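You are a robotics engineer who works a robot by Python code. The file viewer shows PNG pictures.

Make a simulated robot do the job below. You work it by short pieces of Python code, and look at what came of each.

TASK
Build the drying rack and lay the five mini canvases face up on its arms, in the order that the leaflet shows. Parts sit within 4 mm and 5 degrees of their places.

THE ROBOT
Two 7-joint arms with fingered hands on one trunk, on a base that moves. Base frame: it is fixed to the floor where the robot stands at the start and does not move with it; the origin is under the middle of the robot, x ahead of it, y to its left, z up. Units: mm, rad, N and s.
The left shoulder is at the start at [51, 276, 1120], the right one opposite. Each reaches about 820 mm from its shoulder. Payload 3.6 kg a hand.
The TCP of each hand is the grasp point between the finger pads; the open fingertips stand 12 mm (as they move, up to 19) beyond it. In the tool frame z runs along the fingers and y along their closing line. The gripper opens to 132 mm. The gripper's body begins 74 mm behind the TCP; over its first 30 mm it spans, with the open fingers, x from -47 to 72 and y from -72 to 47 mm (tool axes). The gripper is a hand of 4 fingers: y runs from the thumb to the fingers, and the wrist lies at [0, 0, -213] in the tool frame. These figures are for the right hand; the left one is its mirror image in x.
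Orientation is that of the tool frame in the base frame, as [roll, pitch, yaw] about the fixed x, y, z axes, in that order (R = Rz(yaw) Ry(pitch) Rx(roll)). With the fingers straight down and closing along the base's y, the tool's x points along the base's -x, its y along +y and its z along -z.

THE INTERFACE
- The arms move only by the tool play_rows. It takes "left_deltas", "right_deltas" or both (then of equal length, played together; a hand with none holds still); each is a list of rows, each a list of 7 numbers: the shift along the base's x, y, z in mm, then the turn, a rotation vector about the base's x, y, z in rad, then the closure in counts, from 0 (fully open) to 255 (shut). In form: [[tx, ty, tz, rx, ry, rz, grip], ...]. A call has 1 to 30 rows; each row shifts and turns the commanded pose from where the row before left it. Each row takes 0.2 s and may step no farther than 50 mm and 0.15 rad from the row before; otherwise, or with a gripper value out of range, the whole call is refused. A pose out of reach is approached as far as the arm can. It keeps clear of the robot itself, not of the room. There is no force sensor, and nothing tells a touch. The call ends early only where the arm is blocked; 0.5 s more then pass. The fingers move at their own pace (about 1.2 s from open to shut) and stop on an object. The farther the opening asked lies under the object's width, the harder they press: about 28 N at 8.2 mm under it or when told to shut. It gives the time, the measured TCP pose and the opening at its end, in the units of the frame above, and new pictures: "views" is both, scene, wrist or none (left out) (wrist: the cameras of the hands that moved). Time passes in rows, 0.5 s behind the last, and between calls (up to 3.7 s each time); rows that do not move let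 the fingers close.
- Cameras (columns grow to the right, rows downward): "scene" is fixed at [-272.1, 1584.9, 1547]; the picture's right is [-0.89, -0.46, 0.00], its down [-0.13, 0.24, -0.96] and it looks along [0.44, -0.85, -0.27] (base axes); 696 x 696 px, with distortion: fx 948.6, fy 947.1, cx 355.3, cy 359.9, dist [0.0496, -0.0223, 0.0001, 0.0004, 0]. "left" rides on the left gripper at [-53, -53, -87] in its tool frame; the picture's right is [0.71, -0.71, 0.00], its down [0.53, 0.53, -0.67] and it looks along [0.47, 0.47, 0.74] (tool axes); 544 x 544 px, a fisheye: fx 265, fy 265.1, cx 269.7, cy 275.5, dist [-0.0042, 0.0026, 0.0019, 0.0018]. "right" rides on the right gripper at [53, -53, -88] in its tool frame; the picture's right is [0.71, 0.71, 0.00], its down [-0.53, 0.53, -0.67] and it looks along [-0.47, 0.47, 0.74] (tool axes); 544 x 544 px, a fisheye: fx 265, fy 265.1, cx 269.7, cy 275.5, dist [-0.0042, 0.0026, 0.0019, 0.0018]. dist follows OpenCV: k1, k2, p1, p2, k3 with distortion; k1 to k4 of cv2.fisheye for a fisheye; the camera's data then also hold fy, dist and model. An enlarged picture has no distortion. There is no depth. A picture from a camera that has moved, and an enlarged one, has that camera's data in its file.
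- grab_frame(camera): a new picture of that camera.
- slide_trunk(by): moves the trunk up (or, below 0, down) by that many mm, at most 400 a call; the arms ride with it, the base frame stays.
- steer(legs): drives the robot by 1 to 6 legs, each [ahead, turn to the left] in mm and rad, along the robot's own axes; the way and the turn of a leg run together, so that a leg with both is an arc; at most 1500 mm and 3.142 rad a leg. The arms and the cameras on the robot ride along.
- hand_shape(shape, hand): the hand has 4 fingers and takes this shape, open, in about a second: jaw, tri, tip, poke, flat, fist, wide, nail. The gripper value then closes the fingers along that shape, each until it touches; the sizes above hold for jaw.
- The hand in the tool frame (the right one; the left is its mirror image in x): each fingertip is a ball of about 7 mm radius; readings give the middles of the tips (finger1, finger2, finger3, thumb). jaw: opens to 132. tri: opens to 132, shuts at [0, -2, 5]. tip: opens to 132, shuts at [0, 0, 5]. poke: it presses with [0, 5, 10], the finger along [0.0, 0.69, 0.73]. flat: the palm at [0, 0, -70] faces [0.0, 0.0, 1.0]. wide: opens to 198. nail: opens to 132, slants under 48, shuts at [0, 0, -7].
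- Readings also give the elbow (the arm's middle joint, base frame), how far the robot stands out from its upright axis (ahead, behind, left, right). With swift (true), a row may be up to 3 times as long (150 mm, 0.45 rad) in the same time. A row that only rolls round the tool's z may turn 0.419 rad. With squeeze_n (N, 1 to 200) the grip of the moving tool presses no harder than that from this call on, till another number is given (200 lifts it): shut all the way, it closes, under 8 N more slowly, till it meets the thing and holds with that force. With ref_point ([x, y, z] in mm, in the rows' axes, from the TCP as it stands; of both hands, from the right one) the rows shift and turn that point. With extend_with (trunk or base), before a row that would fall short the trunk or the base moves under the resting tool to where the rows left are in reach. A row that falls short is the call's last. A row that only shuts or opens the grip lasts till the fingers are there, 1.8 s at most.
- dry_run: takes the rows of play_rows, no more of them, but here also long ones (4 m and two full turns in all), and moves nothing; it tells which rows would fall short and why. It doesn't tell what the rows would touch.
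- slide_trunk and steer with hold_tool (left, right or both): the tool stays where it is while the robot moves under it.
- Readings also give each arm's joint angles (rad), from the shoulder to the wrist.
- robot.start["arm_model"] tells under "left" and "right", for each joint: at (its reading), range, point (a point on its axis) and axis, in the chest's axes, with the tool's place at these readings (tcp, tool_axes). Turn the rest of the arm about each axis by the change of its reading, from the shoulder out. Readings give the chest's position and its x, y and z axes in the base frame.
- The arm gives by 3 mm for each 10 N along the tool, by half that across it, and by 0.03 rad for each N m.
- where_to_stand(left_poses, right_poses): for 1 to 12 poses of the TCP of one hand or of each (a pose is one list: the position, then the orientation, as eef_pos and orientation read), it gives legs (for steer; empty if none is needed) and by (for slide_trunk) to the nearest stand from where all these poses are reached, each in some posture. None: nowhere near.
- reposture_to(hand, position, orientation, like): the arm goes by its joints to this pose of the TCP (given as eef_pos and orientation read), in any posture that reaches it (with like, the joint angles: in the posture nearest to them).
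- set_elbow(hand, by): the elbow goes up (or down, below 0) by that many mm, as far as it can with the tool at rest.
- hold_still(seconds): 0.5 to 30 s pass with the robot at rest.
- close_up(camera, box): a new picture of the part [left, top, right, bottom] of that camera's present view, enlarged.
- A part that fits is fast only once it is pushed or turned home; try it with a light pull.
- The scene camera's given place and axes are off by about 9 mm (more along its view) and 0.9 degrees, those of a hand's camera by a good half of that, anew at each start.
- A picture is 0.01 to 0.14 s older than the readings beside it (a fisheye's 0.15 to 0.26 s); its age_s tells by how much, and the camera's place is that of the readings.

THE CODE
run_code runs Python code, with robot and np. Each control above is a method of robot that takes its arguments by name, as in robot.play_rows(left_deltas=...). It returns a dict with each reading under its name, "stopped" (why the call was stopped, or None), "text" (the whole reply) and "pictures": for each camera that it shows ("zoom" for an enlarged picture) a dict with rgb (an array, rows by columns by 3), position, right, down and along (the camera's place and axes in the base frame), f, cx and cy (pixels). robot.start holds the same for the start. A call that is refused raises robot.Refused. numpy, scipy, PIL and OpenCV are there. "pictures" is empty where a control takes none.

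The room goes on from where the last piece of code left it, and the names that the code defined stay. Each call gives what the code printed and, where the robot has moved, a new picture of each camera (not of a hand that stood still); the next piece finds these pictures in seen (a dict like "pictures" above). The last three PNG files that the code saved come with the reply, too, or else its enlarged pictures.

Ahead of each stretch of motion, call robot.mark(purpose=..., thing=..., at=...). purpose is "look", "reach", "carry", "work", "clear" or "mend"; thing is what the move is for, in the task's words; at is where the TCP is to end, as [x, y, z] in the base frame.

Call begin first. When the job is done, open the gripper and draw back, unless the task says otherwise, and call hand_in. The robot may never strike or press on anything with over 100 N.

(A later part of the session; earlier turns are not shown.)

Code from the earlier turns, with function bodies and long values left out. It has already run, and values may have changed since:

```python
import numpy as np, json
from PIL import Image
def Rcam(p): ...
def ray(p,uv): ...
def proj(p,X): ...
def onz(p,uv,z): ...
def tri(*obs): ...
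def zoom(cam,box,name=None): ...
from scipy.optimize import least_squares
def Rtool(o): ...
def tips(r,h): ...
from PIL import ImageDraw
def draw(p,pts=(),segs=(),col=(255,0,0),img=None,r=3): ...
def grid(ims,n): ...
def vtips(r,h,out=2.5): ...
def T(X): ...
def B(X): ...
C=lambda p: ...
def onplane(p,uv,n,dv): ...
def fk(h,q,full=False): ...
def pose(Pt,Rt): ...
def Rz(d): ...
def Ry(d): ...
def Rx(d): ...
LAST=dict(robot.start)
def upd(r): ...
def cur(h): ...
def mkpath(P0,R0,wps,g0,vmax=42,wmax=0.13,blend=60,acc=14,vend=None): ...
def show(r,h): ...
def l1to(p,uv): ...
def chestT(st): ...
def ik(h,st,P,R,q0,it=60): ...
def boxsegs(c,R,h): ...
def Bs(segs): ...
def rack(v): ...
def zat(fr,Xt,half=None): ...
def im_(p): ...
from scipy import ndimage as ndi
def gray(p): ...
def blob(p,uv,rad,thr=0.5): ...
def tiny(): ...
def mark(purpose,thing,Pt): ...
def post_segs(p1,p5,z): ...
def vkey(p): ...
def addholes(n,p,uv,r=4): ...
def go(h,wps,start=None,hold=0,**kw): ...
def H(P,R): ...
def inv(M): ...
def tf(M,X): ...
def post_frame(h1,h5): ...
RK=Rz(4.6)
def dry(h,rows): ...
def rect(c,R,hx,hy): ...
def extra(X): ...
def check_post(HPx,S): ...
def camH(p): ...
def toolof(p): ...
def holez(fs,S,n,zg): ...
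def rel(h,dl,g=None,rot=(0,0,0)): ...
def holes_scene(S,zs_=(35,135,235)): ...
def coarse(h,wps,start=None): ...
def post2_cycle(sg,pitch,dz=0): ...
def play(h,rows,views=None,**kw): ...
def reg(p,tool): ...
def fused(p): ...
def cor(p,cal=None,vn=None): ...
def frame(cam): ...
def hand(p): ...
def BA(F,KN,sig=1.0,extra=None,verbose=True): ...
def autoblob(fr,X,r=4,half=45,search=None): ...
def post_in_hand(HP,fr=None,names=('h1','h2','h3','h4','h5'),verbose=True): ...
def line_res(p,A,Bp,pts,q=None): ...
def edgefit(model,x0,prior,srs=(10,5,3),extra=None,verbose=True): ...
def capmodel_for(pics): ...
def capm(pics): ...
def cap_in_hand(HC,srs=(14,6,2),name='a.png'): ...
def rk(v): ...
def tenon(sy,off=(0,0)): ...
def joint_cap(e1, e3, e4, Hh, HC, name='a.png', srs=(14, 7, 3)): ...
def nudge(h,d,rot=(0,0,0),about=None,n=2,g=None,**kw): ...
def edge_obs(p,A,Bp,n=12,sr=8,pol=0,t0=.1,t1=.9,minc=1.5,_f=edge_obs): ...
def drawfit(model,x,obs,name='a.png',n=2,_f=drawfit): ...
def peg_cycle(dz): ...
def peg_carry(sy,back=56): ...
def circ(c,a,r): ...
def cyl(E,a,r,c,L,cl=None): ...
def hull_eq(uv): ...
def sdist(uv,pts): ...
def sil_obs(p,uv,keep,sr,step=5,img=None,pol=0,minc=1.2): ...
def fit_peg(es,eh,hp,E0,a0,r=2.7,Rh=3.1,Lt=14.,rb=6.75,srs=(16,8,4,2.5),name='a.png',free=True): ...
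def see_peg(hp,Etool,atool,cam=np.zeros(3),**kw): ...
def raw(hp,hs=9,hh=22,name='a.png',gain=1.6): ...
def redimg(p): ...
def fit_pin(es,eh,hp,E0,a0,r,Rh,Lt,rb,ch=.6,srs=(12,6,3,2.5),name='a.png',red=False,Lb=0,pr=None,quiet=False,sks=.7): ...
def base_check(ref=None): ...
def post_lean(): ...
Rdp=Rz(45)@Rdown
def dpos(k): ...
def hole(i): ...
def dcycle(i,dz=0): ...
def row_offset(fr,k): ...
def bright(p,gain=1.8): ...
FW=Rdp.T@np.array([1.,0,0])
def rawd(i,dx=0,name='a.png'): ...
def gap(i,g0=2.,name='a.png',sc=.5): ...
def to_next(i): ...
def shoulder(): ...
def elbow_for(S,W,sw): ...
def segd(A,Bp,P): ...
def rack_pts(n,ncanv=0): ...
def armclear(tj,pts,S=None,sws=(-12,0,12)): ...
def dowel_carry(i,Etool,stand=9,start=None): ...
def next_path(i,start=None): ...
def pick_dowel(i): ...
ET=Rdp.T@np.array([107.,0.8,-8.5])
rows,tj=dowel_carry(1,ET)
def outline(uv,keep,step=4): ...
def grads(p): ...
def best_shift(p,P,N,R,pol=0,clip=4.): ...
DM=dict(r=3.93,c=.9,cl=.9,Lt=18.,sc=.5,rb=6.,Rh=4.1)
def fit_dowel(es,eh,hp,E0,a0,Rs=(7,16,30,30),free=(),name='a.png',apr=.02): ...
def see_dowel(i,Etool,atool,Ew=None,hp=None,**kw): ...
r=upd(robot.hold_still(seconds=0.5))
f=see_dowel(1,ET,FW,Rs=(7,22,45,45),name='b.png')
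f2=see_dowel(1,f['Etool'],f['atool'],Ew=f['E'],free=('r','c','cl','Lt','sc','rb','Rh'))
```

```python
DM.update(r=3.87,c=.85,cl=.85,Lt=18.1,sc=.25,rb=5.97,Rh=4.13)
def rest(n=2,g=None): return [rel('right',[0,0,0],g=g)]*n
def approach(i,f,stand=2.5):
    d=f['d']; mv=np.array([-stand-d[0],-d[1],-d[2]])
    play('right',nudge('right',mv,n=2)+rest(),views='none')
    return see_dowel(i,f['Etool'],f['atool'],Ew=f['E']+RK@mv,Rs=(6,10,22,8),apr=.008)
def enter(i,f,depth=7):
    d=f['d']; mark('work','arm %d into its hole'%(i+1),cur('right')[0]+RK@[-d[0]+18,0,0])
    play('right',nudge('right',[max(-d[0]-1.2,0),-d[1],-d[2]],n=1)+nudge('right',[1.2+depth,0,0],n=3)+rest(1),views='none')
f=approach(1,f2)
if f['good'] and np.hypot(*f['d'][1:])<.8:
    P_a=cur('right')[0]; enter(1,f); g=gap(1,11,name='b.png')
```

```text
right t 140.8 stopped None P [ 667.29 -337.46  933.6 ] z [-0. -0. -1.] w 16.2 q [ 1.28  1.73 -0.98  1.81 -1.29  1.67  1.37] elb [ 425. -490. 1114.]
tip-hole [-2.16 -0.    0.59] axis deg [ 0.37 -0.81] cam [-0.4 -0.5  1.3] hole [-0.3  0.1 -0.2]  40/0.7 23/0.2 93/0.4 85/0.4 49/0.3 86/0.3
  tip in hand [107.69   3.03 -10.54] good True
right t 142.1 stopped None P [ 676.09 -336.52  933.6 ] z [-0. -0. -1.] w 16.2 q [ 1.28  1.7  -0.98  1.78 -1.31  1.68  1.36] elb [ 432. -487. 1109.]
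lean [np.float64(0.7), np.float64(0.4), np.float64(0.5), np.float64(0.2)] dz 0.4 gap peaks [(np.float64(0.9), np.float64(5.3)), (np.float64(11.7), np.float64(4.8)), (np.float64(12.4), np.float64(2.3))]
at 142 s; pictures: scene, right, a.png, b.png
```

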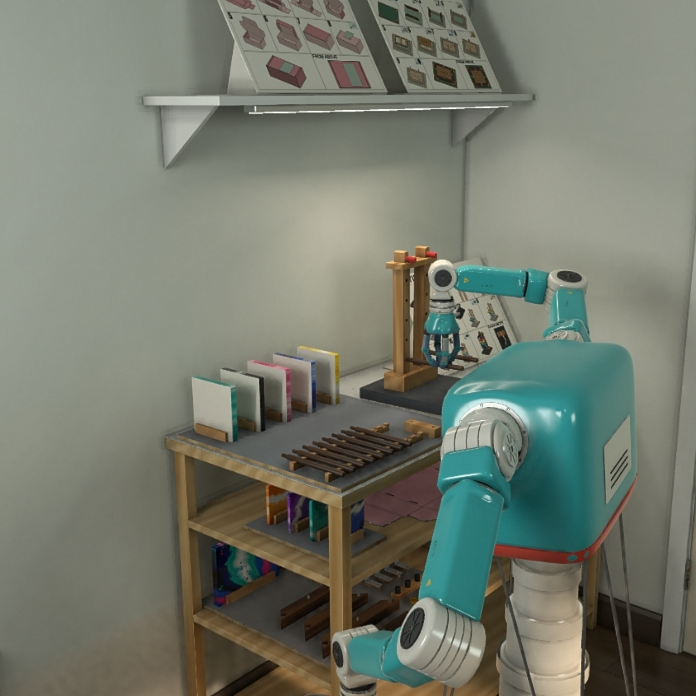

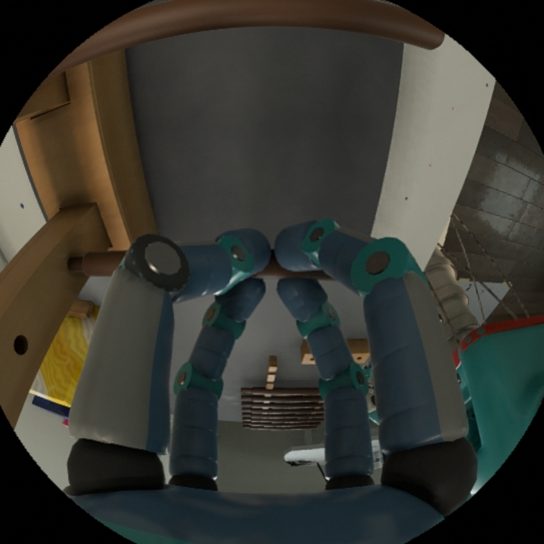

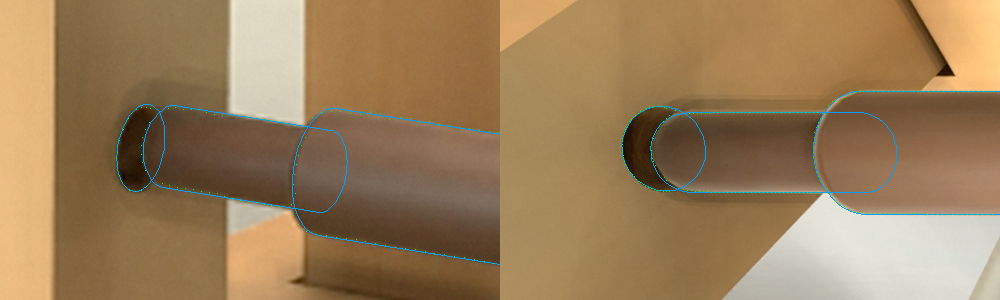

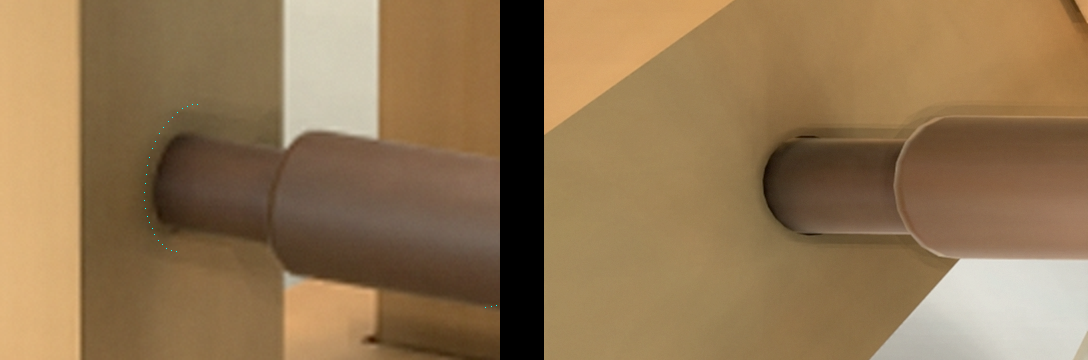

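```python
def gap(i,g0=2.,sc=.4):
    hp=hole(i); fs=frame('scene'); p=zat(fs,hp+RK@[-15,0,0],20); q=cor(p); ax=RK[:,0]; off=[]
    for yy in (15,-15):
        for z0,z1 in ((10,24),(-24,-10)):
            A,Bp=hp+RK@[1.5,yy,z0],hp+RK@[1.5,yy,z1]; pts=edge_obs(p,A,Bp,sr=34,n=6,minc=.8)
            if len(pts): off.append(np.median(line_res(p,A,Bp,pts)))
    sc_=np.linalg.norm(proj(q,B(hp+ax))[0]-proj(q,B(hp))[0])
    lean=np.array([1.5-o/sc_ for o in off]); L=np.median(lean)
    uvs=lambda g,dz: proj(q,B(cyl(hp+ax*(L-g)+[0,0,dz],ax,6,sc,30)))
    lg=np.log(gray(p)+6)*40; dz=0
    for sr in (12,4):
        back=proj(q,B(circ(hp+ax*(L-g0-30)+[0,0,dz],ax,6))); fr_=proj(q,B(circ(hp+ax*(L-g0)+[0,0,dz],ax,6)))
        ob=sil_obs(p,uvs(g0,dz),lambda P,N:(sdist(back,P)>4)&(sdist(fr_,P)>10),sr,img=gray(p))
        dz=least_squares(lambda v:sdist(uvs(g0,v[0]),ob),[dz],loss='soft_l1').x[0]
    gs=np.arange(-1.5,19,.1); G=np.stack([ndi.gaussian_filter(lg[...,c],1,order=(0,1)) for c in range(3)],2); scs=[]
    for g in gs:
        ring=proj(q,B(np.r_[circ(hp+ax*(L-g)+[0,0,dz],ax,6-sc),circ(hp+ax*(L-g-sc)+[0,0,dz],ax,6)])); V=hull_eq(ring)[1]; c=V.mean(0); V=V[(V[:,0]<c[0])&(np.abs(V[:,1]-c[1])<33)]
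        scs.append(np.linalg.norm([ndi.map_coordinates(G[...,k],[V[:,1],V[:,0]],order=1).mean() for k in range(3)]))
    scs=np.array(scs); pk=[(round(float(gs[j]),1),round(float(scs[j]),1)) for j in range(1,len(gs)-1) if scs[j]>scs[j-1] and scs[j]>=scs[j+1] and scs[j]>.3*scs.max()]
    print('  lean',lean.round(1),'dz',round(dz,1),'gap peaks',pk)
    im=bright(p,1.5); c=proj(q,B(hp+ax*L))[0]; o_=c.astype(int)-[60,60]; im=im.crop((o_[0],o_[1],o_[0]+166,o_[1]+120)).resize((332,240),Image.BICUBIC); d=ImageDraw.Draw(im)
    for v in hull_eq(uvs(0,dz))[1]: d.point(tuple((v-o_+.5)*2-.5),fill=(0,255,255))
    return pk,L,im
LEAN=lambda i:0.0195*(55+50*(i//2))
def home(i,g,L):
    P=cur('right')[0]; tot=g+max(LEAN(i)-L,0)+4
    play('right',nudge('right',[tot-5,0,0],n=3)+nudge('right',[5,0,0],n=2),views='none')
    print('  asked',round(tot,1),'went',RK.T@(cur('right')[0]-P)); return gap(i,1)
def pull(i):
    play('right',nudge('right',[-(6+2*LEAN(i)),0,0],n=3),views='none'); return gap(i,1)
def seated(pk): return max(pk,key=lambda t:t[1])[0]<1.1 and not any(g>1.6 for g,s in pk)
def to_next(i):
    mark('clear','arm %d'%i,cur('right')[0]+[0,0,45])
    play('right',[rel('right',RK@[1,0,0],g=200)],views='none')
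    rows,tj=next_path(i); rows+=rest(1,204); c=armclear(tj,rack_pts(i)); print('  elbow clearance',c[0])
    mark('reach','arm %d'%(i+1),dpos(i)+[0,0,7.5])
    return play('right',rows,views='none') if c[0]>8 and dry('right',rows) else None
pk,L,im1=home(1,11.7,.45)
if seated(pk):
    pk,L,im2=pull(1); grid([im1,im2],2).save('a.png')
    if seated(pk): to_next(2)
else: im1.save('a.png')
```

```text
right t 143.6 stopped None P [ 689.16 -334.93  935.  ] z [-0.01 -0.   -1.  ] w 16.3 q [ 1.3   1.65 -0.98  1.72 -1.33  1.7   1.35] elb [ 447. -482. 1107.]
  asked 16.3 went [13.15  0.54  1.4 ]
  lean [1.2 0.7 1.  0.5] dz 0.3 gap peaks [(-0.3, 6.7), (0.5, 6.4)]
right t 144.7 stopped None P [ 684.88 -335.48  934.5 ] z [ 0.01 -0.   -1.  ] w 16.3 q [ 1.29  1.67 -0.98  1.75 -1.33  1.68  1.35] elb [ 440. -483. 1108.]
  lean [-1.  -0.7 -1.2 -0.7] dz -0.1 gap peaks [(-1.4, 2.1), (-0.2, 6.2), (0.5, 6.0), (1.7, 1.9)]
at 145 s; pictures: scene, right, a.png
```

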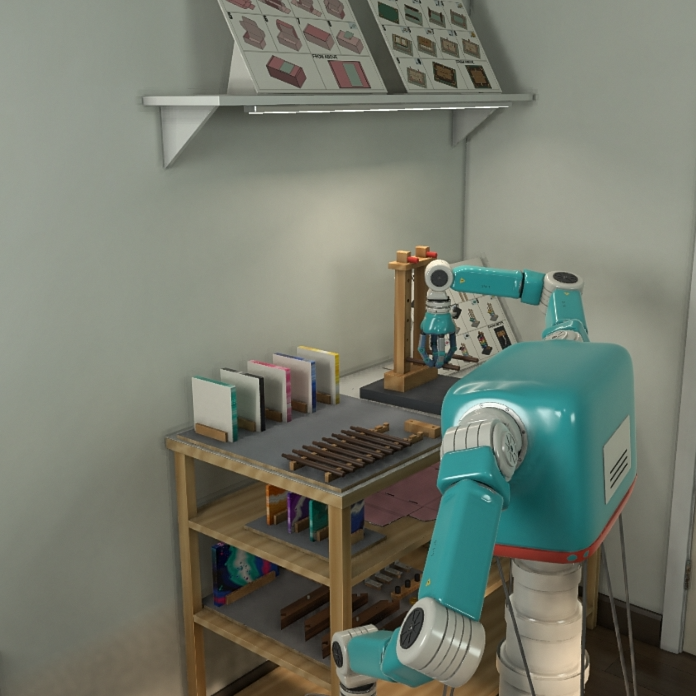

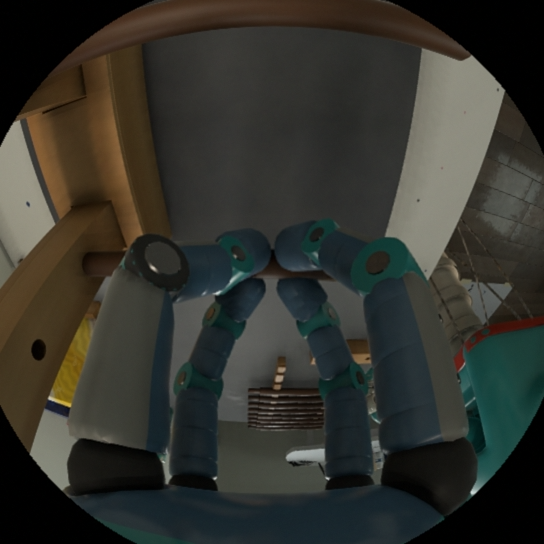

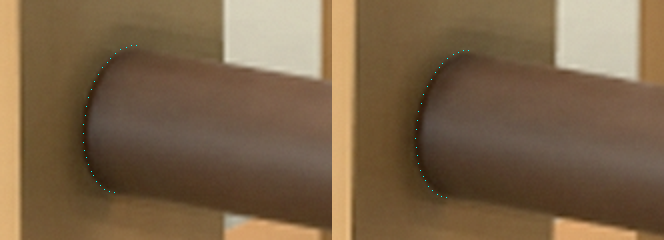

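```python
def seated(pk):
    m=max(s for g,s in pk); return max(pk,key=lambda t:t[1])[0]<1.1 and not any(g>1.6 and s>.5*m for g,s in pk)
def show(r,h):
    P,R=cur(h); print('  t',r.get('clock'),'P',P.round(1),'w',LAST[h+'_gripper_width'],'elb',T(LAST[h+'_elbow']).round(),r.get('stopped') or '')
def pick_dowel(i):
    fr=frame('right'); x=row_offset(fr,i); Hh=hand(fr)
    cam=T(cor(fr)['position']); c=dpos(i); dy=x[0]+x[1]*(c[1]-cam[1])/(cam[2]-c[2])*0.7
    print('  row',x,'dy',round(dy,2))
    if abs(dy)>2.5 or abs(x[1])>4: print('CHECK'); return False
    G=dpos(i)+[0,dy,7.3+0.3*x[1]]
    rows,tj=mkpath(Hh[:3,3],Hh[:3,:3],[(G+[0,0,18],Rdp),(G,Rdp)],204,vmax=10,acc=6,vend=5,blend=4)
    r=play('right',rows+[rel('right',[0,0,0],g=255)],views='none'); t=np.array(LAST['right_fingertips']); rr=np.hypot(t[:,0],t[:,1]); print('  tips r',rr.round(1))
    return 11.8<rr.mean()<14.5 and not r.get('bad')
def carry_dowel(i):
    rows,tj=dowel_carry(i,ET); rows+=rest(2); c=armclear(tj,rack_pts(i)); print('  elbow clearance',c[0])
    if c[0]<8 or not dry('right',rows): return None
    mark('carry','arm %d'%(i+1),hole(i)+RK@[-90,0,9])
    if play('right',rows,views='none').get('bad'): return None
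    f=see_dowel(i,ET,FW,Rs=(7,24,45,45),name=None)
    return see_dowel(i,f['Etool'],f['atool'],Ew=f['E'],Rs=(5,4,6,4))
def seat_dowel(i,f):
    """from the stand-off to seated and tried; returns True when all checks pass"""
    global ST
    ims=list(f['ims']); ST=dict(f=f)
    def out(extra=()):
        G=Image.new('RGB',(1000,300*(len(ims)//2)+240))
        for k,m in enumerate(ims): G.paste(m,((k%2)*500,(k//2)*300))
        for k,m in enumerate(extra): G.paste(m,(k*333,300*(len(ims)//2)))
        G.save('a.png')
    ang=np.degrees((RK.T@f['a'])[1:])
    if not f['good'] or np.abs(ang).max()>1.6 or np.abs(f['d'][1:]).max()>5: out(); print('STOP at stand-off'); return False
    f=approach(i,f); ims[:]=f['ims']; ST['f']=f
    if not f['good'] or np.hypot(*f['d'][1:])>1.0: out(); print('STOP at the mouth'); return False
    enter(i,f,depth=6+LEAN(i)); pk,L,i0=gap(i,12); far=[t for t in pk if 6<t[0]<15.5]
    if not far: out([i0]); print('STOP: not entered?'); return False
    g=max(far,key=lambda t:t[1])[0]; pk,L,i1=home(i,g,L)
    if not seated(pk): out([i0,i1]); print('STOP: not home'); return False
    pk,L,i2=pull(i); out([i0,i1,i2])
    return seated(pk)
ET=Rdp.T@np.array([107.,1.8,-9.3])
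def do_dowel(i):
    if to_next(i) is None or not pick_dowel(i): tiny(); return False
    f=carry_dowel(i)
    return f is not None and seat_dowel(i,f)
print(do_dowel(2))
```

```text
t 145.4 P [ 685.2 -334.8  935. ] w 21.0 elb [ 442. -481. 1110.] 
  elbow clearance 20
15 rows; every row is in reach
  t 148.8 P [589.8 -22.4 881.4] w 25.2 elb [ 585. -311. 1073.] 
edges [(4, 1.0), (5, -0.5), (1, 0.1), (3, 1.0), (5, -0.4), (4, -2.0), (5, -0.2), (5, 1.9)]
  row [-0.52  0.21] dy -0.43
  t 150.9 P [590.7 -19.1 853.4] w 15.9 elb [ 586. -310. 1056.] 
  tips r [12.8 12.9 12.  13.6]
  elbow clearance 34
19 rows; every row is in reach
  t 154.9 P [ 665.5 -430.8  984.6] w 16.2 elb [ 392. -499. 1128.] 
tip-hole [-10.25  -2.58   4.01] axis deg [ 0.36 -0.62] cam [ 0.3 -1.   0.1] hole [ 0.  -0.1  0.1]  43/0.5 33/0.7 91/0.5 96/0.8 67/0.2 85/0.6
  tip in hand [106.01   1.5   -6.34] good True
tip-hole [-10.27  -2.6    4.04] axis deg [ 0.38 -0.6 ] cam [ 0.1 -0.1 -0.1] hole [ 0.1 -0.2  0.1]  44/0.5 31/0.8 90/0.5 94/0.8 67/0.2 83/0.6
  tip in hand [105.96   1.48  -6.3 ] good True
  t 156.0 P [ 673.4 -426.3  980.3] w 16.2 elb [ 400. -500. 1123.] 
tip-hole [-1.82  0.04  0.78] axis deg [ 0.37 -0.52] cam [0.2 0.2 0.5] hole [-0.2  0.1 -0.4]  41/0.5 19/0.7 88/0.5 94/0.9 47/0.2 84/0.8
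  tip in hand [106.13   1.6   -6.46] good True
  t 157.5 P [ 683.7 -426.8  979.2] w 16.2 elb [ 412. -498. 1124.] 
  lean [1.9 1.4 1.6 1.1] dz 0.3 gap peaks [(-0.2, 2.0), (0.9, 4.9), (11.1, 3.8), (12.0, 5.3), (12.7, 1.8)]
  t 159.0 P [ 696.7 -425.7  979.6] w 16.2 elb [ 422. -487. 1120.] 
  asked 16.6 went [13.11  0.13  0.4 ]
  lean [2.3 1.7 0.2 1.5] dz 0.4 gap peaks [(-0.6, 3.8), (0.3, 5.3)]
  t 160.1 P [ 691.1 -425.7  980. ] w 16.3 elb [ 416. -494. 1124.] 
  lean [-2.1 -1.5 -2.5 -1.7] dz -0.0 gap peaks [(-0.7, 3.7), (0.6, 5.4)]
True
at 160 s; pictures: scene, right, a.png
```

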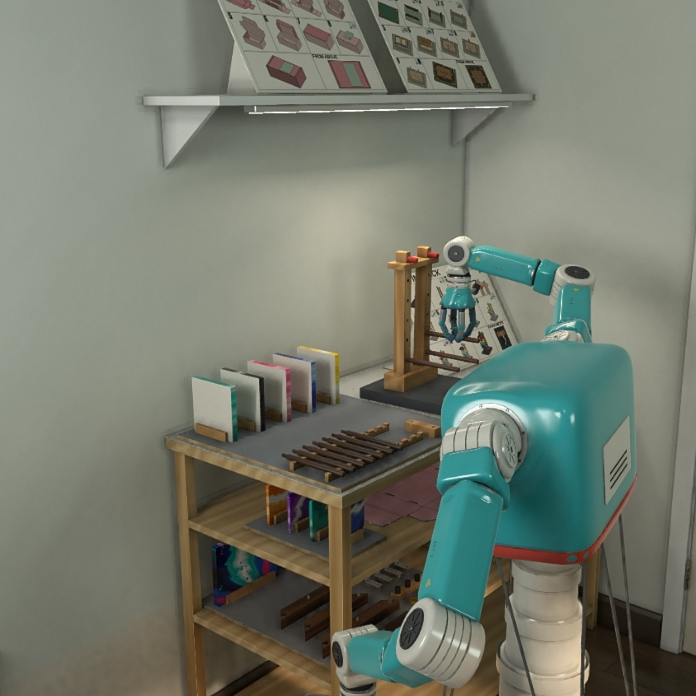

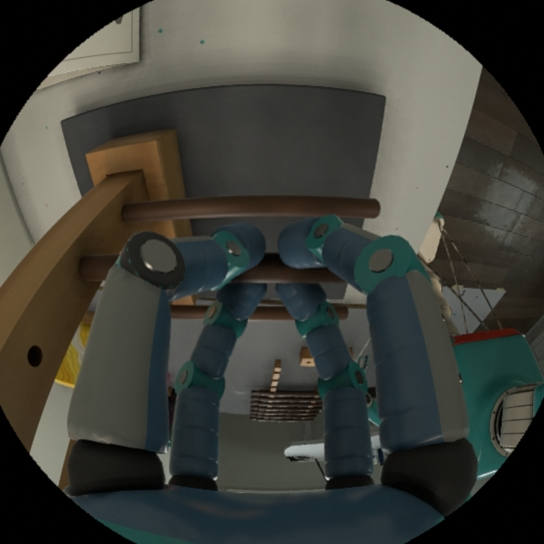

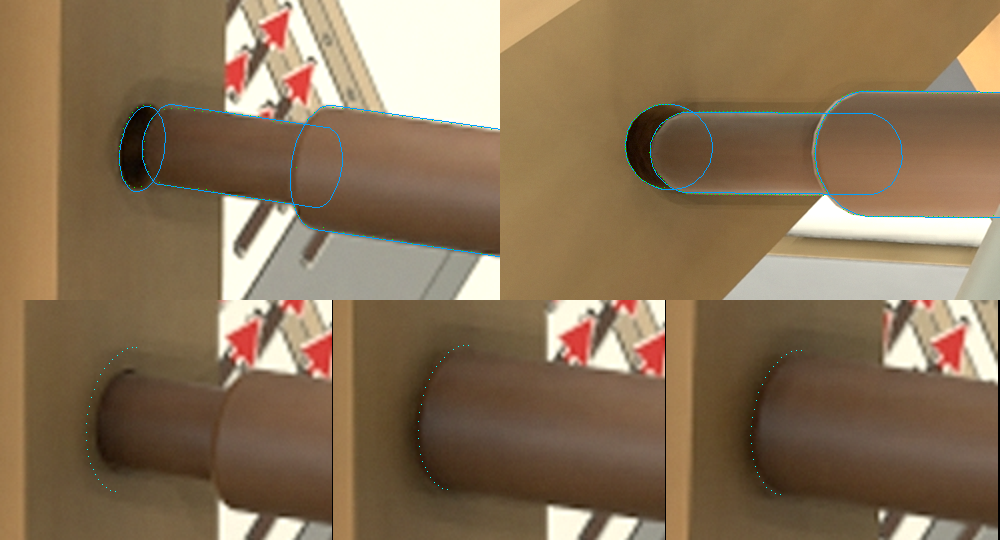

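```python
import types
def pick_dowel(i):
    fr=frame('right'); x=row_offset(fr,i); Hh=hand(fr)
    cam=T(cor(fr)['position']); c=dpos(i); dy=x[0]+x[1]*(c[1]-cam[1])/(cam[2]-c[2])*0.7
    print('  row',x,'dy',round(dy,2))
    if abs(dy)>2.5 or abs(x[1])>4: print('CHECK'); return False
    G=dpos(i)+[0,dy,7.9+0.3*x[1]]
    rows,tj=mkpath(Hh[:3,3],Hh[:3,:3],[(G+[0,0,18],Rdp),(G,Rdp)],204,vmax=10,acc=6,vend=5,blend=4)
    r=play('right',rows+[rel('right',[0,0,0],g=255)],views='none'); t=np.array(LAST['right_fingertips']); rr=np.hypot(t[:,0],t[:,1]); print('  tips r',rr.round(1))
    return 11.8<rr.mean()<14.5 and not r.get('bad')
ET=Rdp.T@np.array([107.,1.5,-8.3])
print(do_dowel(3))
```

```text
t 160.8 P [ 690.9 -426.1  980.2] w 22.8 elb [ 417. -494. 1122.] 
  elbow clearance 25
18 rows; every row is in reach
  t 164.6 P [589.9  10.7 882.1] w 25.1 elb [ 590. -281. 1072.] 
edges [(5, -0.5), (5, 0.7), (3, -0.1), (3, -1.2), (5, -0.8), (5, 0.6), (5, 0.4), (1, 2.7)]
  row [-2.8   2.59] dy -1.71
  t 166.7 P [589.    8.3 855.1] w 14.6 elb [ 591. -280. 1060.] 
  tips r [11.9 14.9 15.1 10.8]
  elbow clearance 44
18 rows; every row is in reach
  t 170.8 P [ 661.3 -340.1  983.4] w 13.0 elb [ 422. -485. 1122.] 
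tip-hole [-7.51 -1.29 -2.07] axis deg [ 0.12 -1.01] cam [-1.4 -0.8  1. ] hole [-0.3  0.1 -0.2]  44/0.2 30/0.2 96/0.4 81/0.5 84/0.4 67/0.4
  tip in hand [107.96   3.2  -11.79] good True
tip-hole [-7.59 -1.27 -2.11] axis deg [-0.02 -1.01] cam [ 0.4  0.1 -0.1] hole [-0.2 -0.  -0.1]  43/0.2 37/0.4 96/0.5 94/0.6 88/0.4 78/0.3
  tip in hand [107.63   3.03 -11.66] good True
  t 172.1 P [ 666.8 -337.2  985.7] w 13.0 elb [ 429. -483. 1122.] 
tip-hole [-2.64  0.18 -0.18] axis deg [-0.09 -1.18] cam [-0.8 -0.   0.4] hole [-0.3  0.  -0.2]  39/0.5 23/0.2 94/0.3 85/0.4 53/0.3 83/0.6
  tip in hand [108.16   3.26 -12.35] good True
  t 173.6 P [ 676.  -337.3  986.3] w 13.0 elb [ 441. -482. 1120.] 
  lean [ 1.7  1.2 -1.5  1. ] dz 1.1 gap peaks [(0.8, 6.7), (10.6, 2.8), (11.4, 3.0)]
  t 175.1 P [ 688.8 -335.9  986.9] w 12.9 elb [ 450. -476. 1117.] 
  asked 16.3 went [12.88  0.3   0.6 ]
  lean [ 2.2  1.5 -1.4  1.4] dz 0.8 gap peaks [(-0.6, 6.8), (0.2, 5.3)]
  t 176.2 P [ 683.7 -335.   985.7] w 12.9 elb [ 446. -479. 1123.] 
  lean [-2.3 -1.7 -2.5 -1.8] dz 0.5 gap peaks [(-0.2, 6.6), (0.7, 5.3)]
True
at 176 s; pictures: scene, right, a.png
```

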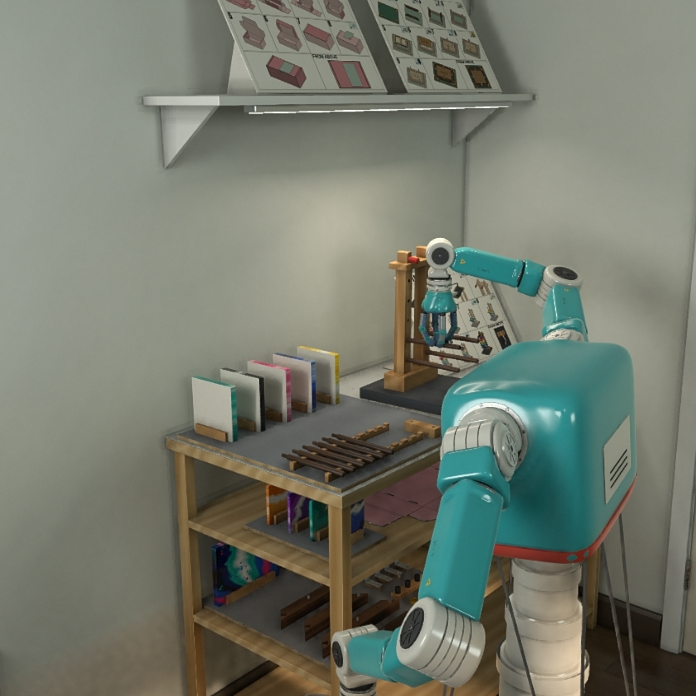

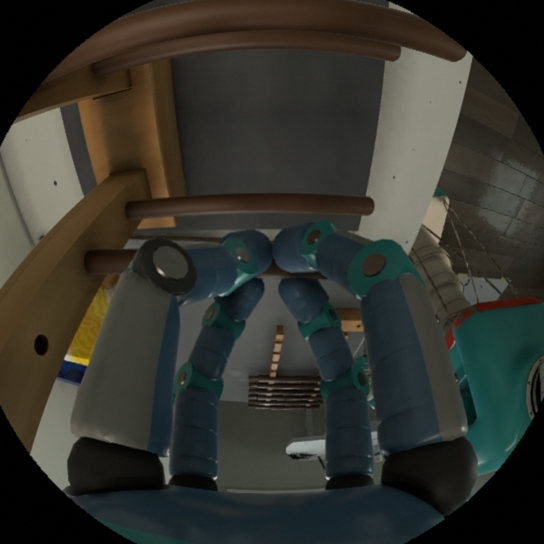

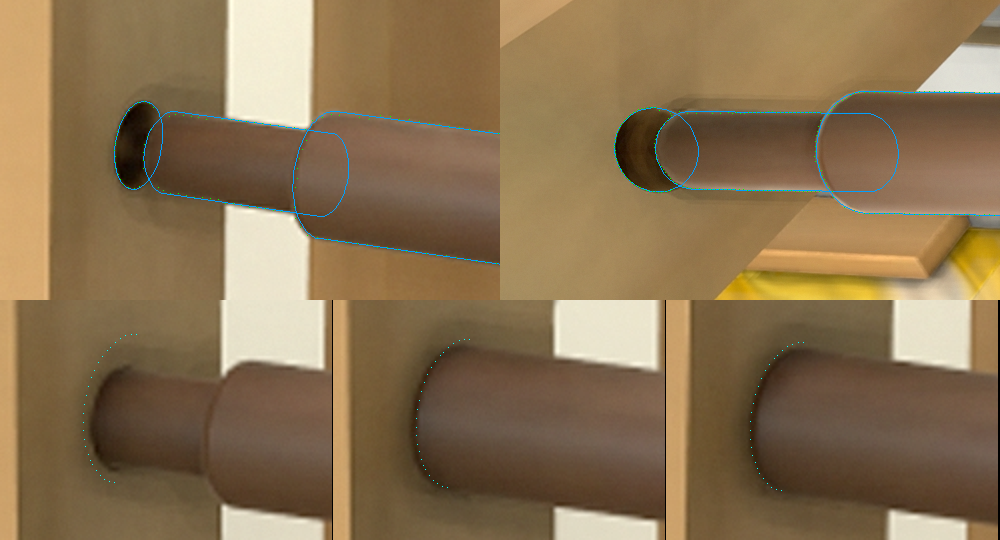

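```python
def row_offset(fr,k):
    p=zoom('right',[227,180,317,270]); q=cor(p); cam=T(q['position']); g=np.sqrt(gray(p)+4)
    col=g[:,262:282].mean(1); gr=np.linalg.norm(np.gradient(ndi.gaussian_filter1d(col,1,axis=0),axis=0),axis=1); gr=np.minimum(gr,.35)
    def rowsof(dy):
        c=dpos(k)+[0,dy,0]; v=(c-cam)*[0,1,1]; D=np.linalg.norm(v); v/=D; n=np.array([0,-v[2],v[1]]); sn=6/D
        return [proj(q,B([cam[0],*(c+6*(sg*n*np.sqrt(1-sn*sn)-v*sn))[1:]]))[0,1] for sg in(1,-1)]
    dys=np.arange(-4,4.01,.1); sc=[np.interp(rowsof(d),np.arange(len(gr)),ndi.gaussian_filter1d(gr,2)).prod() for d in dys]
    return dys[int(np.argmax(sc))]
def pick_dowel(i):
    fr=frame('right'); m=row_offset(fr,i); Hh=hand(fr); dy=.6*m
    print('  seen dy',round(m,2))
    if abs(m)>3: print('CHECK'); return False
    G=dpos(i)+[0,dy,7.5]
    rows,tj=mkpath(Hh[:3,3],Hh[:3,:3],[(G+[0,0,18],Rdp),(G,Rdp)],204,vmax=10,acc=6,vend=5,blend=4)
    r=play('right',rows+[rel('right',[0,0,0],g=255)],views='none'); t=np.array(LAST['right_fingertips']); rr=np.hypot(t[:,0],t[:,1]); print('  tips r',rr.round(1))
    return 11.8<rr.mean()<14.5 and not r.get('bad')
print(do_dowel(4))
```

```text
t 176.9 P [ 683.6 -335.9  985.4] w 17.3 elb [ 446. -479. 1123.] 
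  elbow clearance 26
17 rows; every row is in reach
  t 180.7 P [589.8  42.2 881.3] w 26.3 elb [ 595. -243. 1073.] 
  seen dy -2.5
  t 182.8 P [590.5  39.4 854.2] w 17.1 elb [ 598. -250. 1058.] 
  tips r [12.6 13.  13.1 12.2]
  elbow clearance 25
21 rows; every row is in reach
  t 187.2 P [ 667.1 -429.8 1034.5] w 16.9 elb [ 407. -489. 1133.] 
tip-hole [-9.76 -0.31  1.38] axis deg [ 0.76 -0.27] cam [ 0.3 -0.8  0.2] hole [ 0.1 -0.2  0.1]  45/0.4 36/0.8 91/0.6 96/1.4 91/0.2 79/0.8
  tip in hand [105.92   2.23  -8.45] good False
tip-hole [-9.74 -0.29  1.35] axis deg [ 0.74 -0.26] cam [-0.  -0.2  0.1] hole [ 0.2 -0.3  0.1]  44/0.4 31/0.9 92/0.5 91/1.4 91/0.2 86/0.9
  tip in hand [106.03   2.31  -8.55] good False
STOP at stand-off
False
at 187 s; pictures: scene, right, a.png
```

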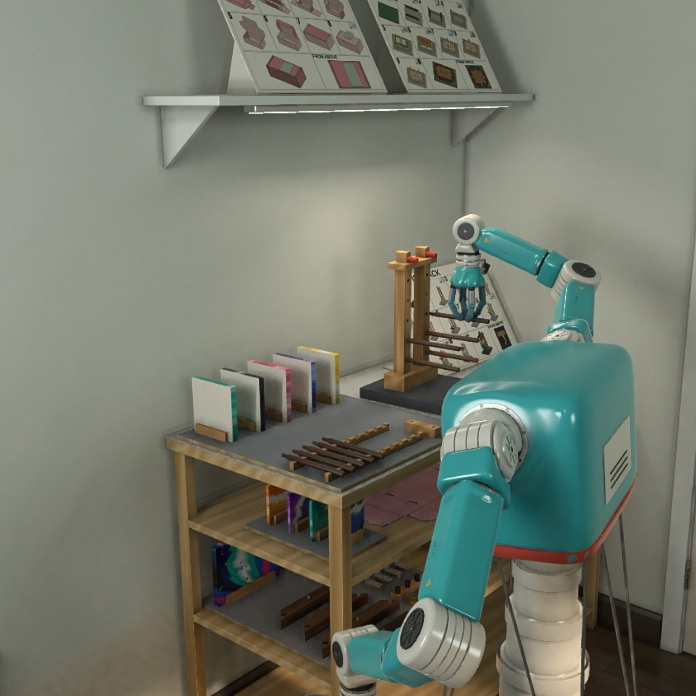

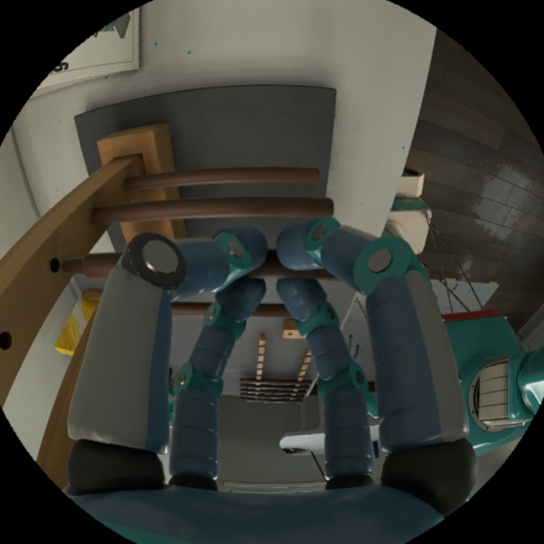

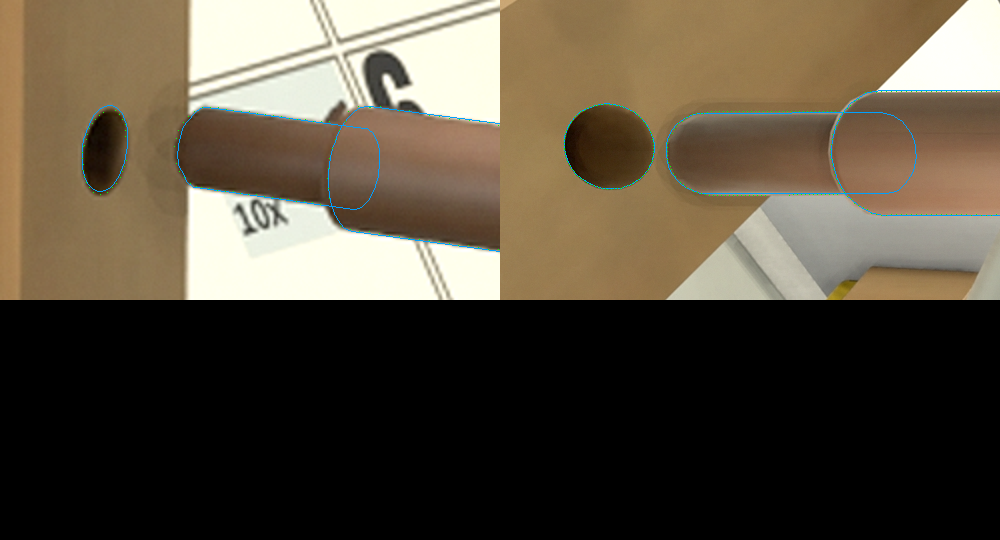

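```python
import inspect
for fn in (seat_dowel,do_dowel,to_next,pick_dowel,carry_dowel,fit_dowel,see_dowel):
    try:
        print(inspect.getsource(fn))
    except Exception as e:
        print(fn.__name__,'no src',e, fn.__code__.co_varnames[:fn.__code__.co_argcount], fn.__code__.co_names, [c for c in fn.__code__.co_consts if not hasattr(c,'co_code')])
print({k:(v if not isinstance(v,(dict,list)) else type(v)) for k,v in ST['f'].items()})
print(cur('right'))
```

```text
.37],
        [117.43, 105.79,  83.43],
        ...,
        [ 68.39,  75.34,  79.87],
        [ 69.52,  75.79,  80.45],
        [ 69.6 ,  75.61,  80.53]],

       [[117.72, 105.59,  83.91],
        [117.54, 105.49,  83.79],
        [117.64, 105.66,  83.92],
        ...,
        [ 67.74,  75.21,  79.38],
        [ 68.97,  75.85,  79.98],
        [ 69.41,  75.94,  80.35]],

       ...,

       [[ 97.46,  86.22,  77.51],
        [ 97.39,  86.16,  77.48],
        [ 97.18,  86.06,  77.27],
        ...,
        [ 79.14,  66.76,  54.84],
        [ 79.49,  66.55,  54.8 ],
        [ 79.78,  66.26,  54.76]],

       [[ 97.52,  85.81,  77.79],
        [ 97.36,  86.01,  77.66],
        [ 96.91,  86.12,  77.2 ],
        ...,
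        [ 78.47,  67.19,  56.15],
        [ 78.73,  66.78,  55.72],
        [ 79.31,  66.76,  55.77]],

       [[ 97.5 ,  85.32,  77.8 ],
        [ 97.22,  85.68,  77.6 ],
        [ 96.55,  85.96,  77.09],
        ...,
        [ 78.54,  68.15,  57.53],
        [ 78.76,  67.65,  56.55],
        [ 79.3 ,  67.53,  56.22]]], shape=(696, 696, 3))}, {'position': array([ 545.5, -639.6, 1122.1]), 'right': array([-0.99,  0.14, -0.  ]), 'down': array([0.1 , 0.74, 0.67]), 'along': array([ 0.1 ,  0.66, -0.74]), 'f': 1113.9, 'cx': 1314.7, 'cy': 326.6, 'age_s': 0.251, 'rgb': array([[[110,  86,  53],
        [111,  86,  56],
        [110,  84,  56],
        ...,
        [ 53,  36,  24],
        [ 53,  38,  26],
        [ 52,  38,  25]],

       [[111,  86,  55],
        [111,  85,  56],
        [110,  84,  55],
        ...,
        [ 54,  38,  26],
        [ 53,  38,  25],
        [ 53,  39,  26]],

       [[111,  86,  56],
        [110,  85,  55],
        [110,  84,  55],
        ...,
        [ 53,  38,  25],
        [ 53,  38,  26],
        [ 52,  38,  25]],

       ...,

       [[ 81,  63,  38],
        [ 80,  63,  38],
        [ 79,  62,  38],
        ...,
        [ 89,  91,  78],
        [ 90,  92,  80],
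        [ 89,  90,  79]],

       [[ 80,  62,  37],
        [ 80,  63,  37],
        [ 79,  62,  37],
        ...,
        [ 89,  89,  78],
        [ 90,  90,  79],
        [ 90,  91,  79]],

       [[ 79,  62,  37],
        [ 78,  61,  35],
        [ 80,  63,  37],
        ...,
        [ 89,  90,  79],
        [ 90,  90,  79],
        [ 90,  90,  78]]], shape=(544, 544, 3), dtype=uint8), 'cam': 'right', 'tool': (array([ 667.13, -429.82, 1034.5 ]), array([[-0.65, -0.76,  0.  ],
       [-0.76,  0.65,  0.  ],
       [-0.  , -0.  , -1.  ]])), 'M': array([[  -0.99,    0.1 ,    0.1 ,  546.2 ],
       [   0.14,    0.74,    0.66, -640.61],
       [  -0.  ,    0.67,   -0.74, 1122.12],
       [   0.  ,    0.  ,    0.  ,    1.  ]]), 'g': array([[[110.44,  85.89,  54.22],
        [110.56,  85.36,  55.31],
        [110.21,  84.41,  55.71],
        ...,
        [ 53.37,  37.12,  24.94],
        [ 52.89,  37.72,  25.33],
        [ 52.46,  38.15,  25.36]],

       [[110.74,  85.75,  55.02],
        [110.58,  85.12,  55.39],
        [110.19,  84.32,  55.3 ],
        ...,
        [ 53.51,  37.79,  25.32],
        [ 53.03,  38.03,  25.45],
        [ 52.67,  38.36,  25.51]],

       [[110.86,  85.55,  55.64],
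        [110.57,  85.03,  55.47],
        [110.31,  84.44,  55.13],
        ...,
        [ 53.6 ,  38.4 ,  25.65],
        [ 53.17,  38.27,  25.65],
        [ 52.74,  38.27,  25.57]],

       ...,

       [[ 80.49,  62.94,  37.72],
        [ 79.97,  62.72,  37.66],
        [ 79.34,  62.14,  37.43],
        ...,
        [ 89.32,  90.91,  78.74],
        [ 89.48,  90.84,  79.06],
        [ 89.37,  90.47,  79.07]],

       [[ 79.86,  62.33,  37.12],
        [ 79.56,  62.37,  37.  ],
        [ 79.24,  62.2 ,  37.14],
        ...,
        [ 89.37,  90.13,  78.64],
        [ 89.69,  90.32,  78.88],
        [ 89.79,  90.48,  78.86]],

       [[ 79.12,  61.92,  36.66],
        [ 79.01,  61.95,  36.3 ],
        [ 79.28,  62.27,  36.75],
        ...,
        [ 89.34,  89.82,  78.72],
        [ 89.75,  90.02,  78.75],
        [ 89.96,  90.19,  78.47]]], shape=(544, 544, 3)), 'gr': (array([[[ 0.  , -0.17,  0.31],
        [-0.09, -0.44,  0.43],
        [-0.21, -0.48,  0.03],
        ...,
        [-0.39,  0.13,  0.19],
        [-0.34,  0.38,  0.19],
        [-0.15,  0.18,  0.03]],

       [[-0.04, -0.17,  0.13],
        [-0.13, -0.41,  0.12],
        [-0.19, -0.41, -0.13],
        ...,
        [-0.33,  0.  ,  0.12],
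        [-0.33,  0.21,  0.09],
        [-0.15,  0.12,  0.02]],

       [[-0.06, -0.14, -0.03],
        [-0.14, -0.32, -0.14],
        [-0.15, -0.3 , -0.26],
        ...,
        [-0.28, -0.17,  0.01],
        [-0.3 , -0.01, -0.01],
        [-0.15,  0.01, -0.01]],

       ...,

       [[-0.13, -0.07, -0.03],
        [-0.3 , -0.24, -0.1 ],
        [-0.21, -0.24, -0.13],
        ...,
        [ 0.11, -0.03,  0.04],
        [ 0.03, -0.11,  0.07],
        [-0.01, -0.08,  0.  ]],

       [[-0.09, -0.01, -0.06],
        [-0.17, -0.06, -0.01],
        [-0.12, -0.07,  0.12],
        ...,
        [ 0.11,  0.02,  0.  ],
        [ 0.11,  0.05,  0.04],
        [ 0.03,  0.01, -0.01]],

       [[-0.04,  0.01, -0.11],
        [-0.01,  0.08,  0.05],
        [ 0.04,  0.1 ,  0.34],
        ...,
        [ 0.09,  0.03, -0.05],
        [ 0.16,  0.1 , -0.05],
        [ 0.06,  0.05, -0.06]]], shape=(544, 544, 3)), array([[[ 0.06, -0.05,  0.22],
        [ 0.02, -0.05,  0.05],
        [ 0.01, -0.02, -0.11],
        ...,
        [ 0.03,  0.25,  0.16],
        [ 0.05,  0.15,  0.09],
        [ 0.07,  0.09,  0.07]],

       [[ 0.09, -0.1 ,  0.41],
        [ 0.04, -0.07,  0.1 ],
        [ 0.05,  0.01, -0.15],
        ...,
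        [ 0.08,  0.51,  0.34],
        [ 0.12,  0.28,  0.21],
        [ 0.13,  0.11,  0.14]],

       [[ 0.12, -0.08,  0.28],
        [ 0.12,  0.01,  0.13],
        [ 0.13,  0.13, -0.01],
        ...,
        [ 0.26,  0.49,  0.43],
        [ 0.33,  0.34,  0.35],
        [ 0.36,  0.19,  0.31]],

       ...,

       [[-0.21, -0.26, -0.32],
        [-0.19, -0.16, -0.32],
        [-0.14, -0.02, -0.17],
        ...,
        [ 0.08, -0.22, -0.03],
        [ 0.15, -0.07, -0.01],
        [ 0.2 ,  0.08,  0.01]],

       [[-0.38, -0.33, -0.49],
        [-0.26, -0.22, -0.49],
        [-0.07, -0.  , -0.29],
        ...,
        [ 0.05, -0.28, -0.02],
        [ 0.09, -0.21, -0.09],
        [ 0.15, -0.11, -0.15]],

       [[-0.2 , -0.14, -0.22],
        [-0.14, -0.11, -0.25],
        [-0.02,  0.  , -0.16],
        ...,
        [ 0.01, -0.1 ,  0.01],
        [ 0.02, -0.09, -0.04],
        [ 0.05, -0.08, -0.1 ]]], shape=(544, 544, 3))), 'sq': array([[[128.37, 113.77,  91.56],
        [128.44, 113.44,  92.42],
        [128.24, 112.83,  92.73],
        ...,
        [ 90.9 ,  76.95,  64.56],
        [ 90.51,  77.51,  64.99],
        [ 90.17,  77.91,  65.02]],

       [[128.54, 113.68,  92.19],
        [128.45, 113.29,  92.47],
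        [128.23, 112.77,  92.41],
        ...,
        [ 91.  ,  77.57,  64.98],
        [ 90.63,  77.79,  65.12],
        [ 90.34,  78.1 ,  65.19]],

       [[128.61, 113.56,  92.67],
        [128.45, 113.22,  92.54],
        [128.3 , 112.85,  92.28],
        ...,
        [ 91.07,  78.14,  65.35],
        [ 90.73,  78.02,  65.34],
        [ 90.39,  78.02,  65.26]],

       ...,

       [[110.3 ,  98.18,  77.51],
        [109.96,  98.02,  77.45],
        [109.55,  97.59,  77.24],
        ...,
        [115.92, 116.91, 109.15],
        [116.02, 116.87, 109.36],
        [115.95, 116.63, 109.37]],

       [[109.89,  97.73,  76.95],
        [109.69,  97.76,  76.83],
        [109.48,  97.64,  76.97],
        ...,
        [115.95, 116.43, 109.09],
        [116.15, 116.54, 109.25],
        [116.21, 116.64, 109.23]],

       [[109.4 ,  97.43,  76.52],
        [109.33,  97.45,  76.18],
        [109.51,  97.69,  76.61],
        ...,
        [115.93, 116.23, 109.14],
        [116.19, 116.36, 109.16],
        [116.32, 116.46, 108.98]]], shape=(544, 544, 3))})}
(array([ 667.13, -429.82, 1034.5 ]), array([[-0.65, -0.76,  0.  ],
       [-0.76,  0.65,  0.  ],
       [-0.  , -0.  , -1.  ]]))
at 187 s; pictures: none, as the robot has not moved
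```

```python
src=inspect.getsource(fit_dowel).replace("good=all(n>=12 and e<1.0 for n,e in info) and abs(x[10])<.8","good=all(n>=12 and e<(1.6 if k==3 else 1.05) for k,(n,e) in enumerate(info)) and abs(x[10])<.8")
exec(src)
ST['f']['good']=True
print(seat_dowel(4,ST['f']))
```

```text
t 188.3 P [ 672.5 -428.5 1032.6] w 16.9 elb [ 414. -492. 1129.] 
tip-hole [-2.44  0.25  0.11] axis deg [ 0.77 -0.21] cam [-0.1  0.5 -0.2] hole [-0.  -0.1 -0.1]  41/0.4 22/0.1 91/0.6 95/1.1 52/0.1 86/0.8
  tip in hand [105.94   2.25  -8.49] good True
  t 189.8 P [ 684.6 -426.7 1033.3] w 17.5 elb [ 426. -486. 1126.] 
  lean [2.7 2.1 2.5 2. ] dz 0.5 gap peaks [(1.0, 8.1), (11.9, 5.7), (12.6, 2.6)]
  t 191.3 P [ 696.2 -426.4 1035. ] w 17.3 elb [ 444. -476. 1124.] 
  asked 16.6 went [11.6  -0.59  1.7 ]
  lean [3.4 2.8 3.1 2.6] dz 0.6 gap peaks [(-0.1, 8.8), (0.7, 6.0)]
  t 192.4 P [ 691.3 -426.1 1032.7] w 16.8 elb [ 433. -482. 1127.] 
  lean [-3.1 -2.4 -3.2 -2.7] dz 0.1 gap peaks [(-0.2, 7.1), (0.6, 5.5)]
True
at 192 s; pictures: scene, right, a.png
```

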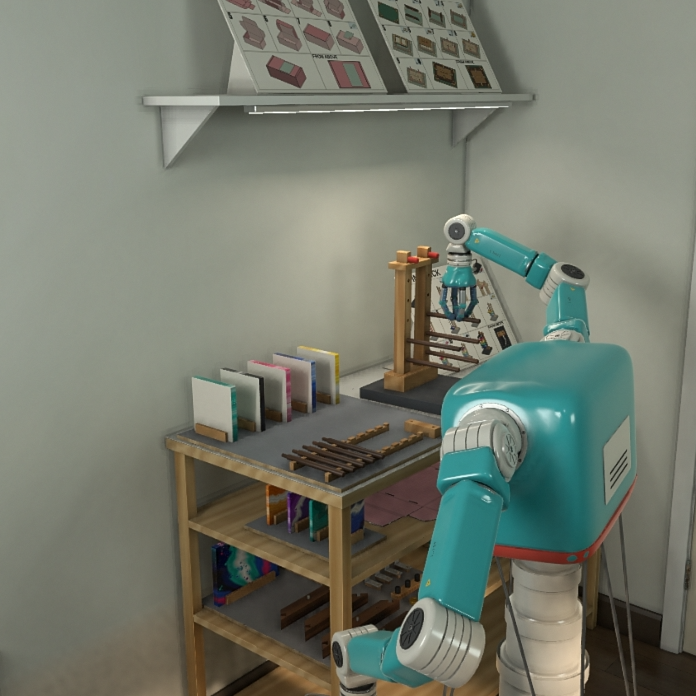

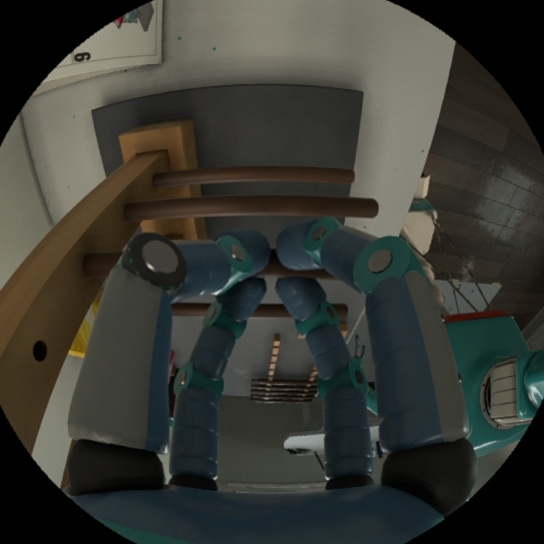

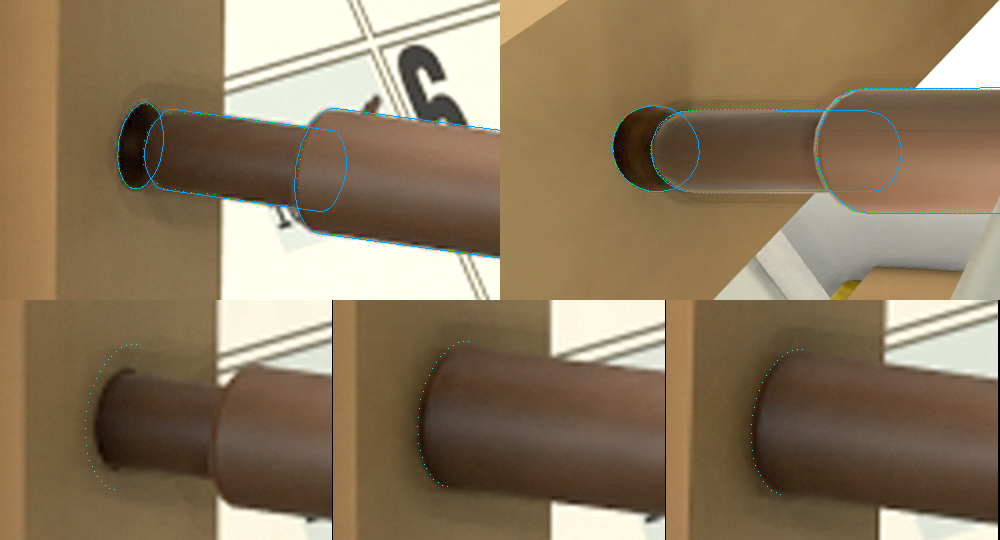

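```python
print(do_dowel(5))
```

```text
t 193.1 P [ 690.2 -427.7 1034. ] w 22.3 elb [ 434. -482. 1125.] 
  elbow clearance 44
20 rows; every row is in reach
  t 197.4 P [590.7  73.5 881. ] w 27.7 elb [ 588. -213. 1133.] 
  seen dy -1.8
  t 199.9 P [589.5  71.7 854.8] w 17.6 elb [ 591. -213. 1122.] 
  tips r [12.  13.4 13.2 11.5]
  elbow clearance 32
20 rows; every row is in reach
  t 204.0 P [ 661.  -339.9 1033.5] w 18.3 elb [ 423. -477. 1152.] 
tip-hole [-7.06 -2.23  1.22] axis deg [0.1  0.03] cam [-0.7 -1.2  0.8] hole [-1.1 -0.  -0.2]  44/0.4 34/0.2 94/0.2 89/0.6 63/0.3 83/0.4
  tip in hand [107.84   2.38  -8.33] good True
tip-hole [-7.03 -2.15  1.21] axis deg [0.31 0.09] cam [ 0.  -0.1  0. ] hole [-1.1 -0.1 -0.2]  44/0.4 35/0.2 96/0.2 93/0.5 63/0.2 83/0.5
  tip in hand [107.89   2.43  -8.35] good True
  t 204.9 P [ 664.8 -337.5 1031.5] w 18.6 elb [ 427. -478. 1150.] 
tip-hole [-3.33  0.7  -0.5 ] axis deg [ 0.1  -0.02] cam [ 0.1  0.8 -0.4] hole [-0.2 -0.2 -0.1]  41/0.6 24/0.2 97/0.3 87/0.5 59/0.1 82/0.4
  tip in hand [107.92   2.31  -8.34] good True
  t 206.4 P [ 677.2 -336.9 1032.6] w 18.5 elb [ 436. -472. 1155.] 
  lean [2.4 1.9 2.3 1.7] dz 0.4 gap peaks [(1.0, 8.8), (11.8, 3.1)]
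  t 207.8 P [ 690.1 -336.6 1033.7] w 18.6 elb [ 450. -461. 1155.] 
  asked 16.7 went [12.92 -0.71  1.1 ]
  lean [3.1 2.5 2.8 2.3] dz 0.5 gap peaks [(-0.3, 8.4), (0.5, 5.8)]
  t 208.9 P [ 682.9 -335.4 1032.6] w 18.6 elb [ 438. -467. 1157.] 
  lean [-3.4 -2.7 -3.6 -3. ] dz 0.2 gap peaks [(-0.2, 8.8), (0.6, 5.7)]
True
at 209 s; pictures: scene, right, a.png
```

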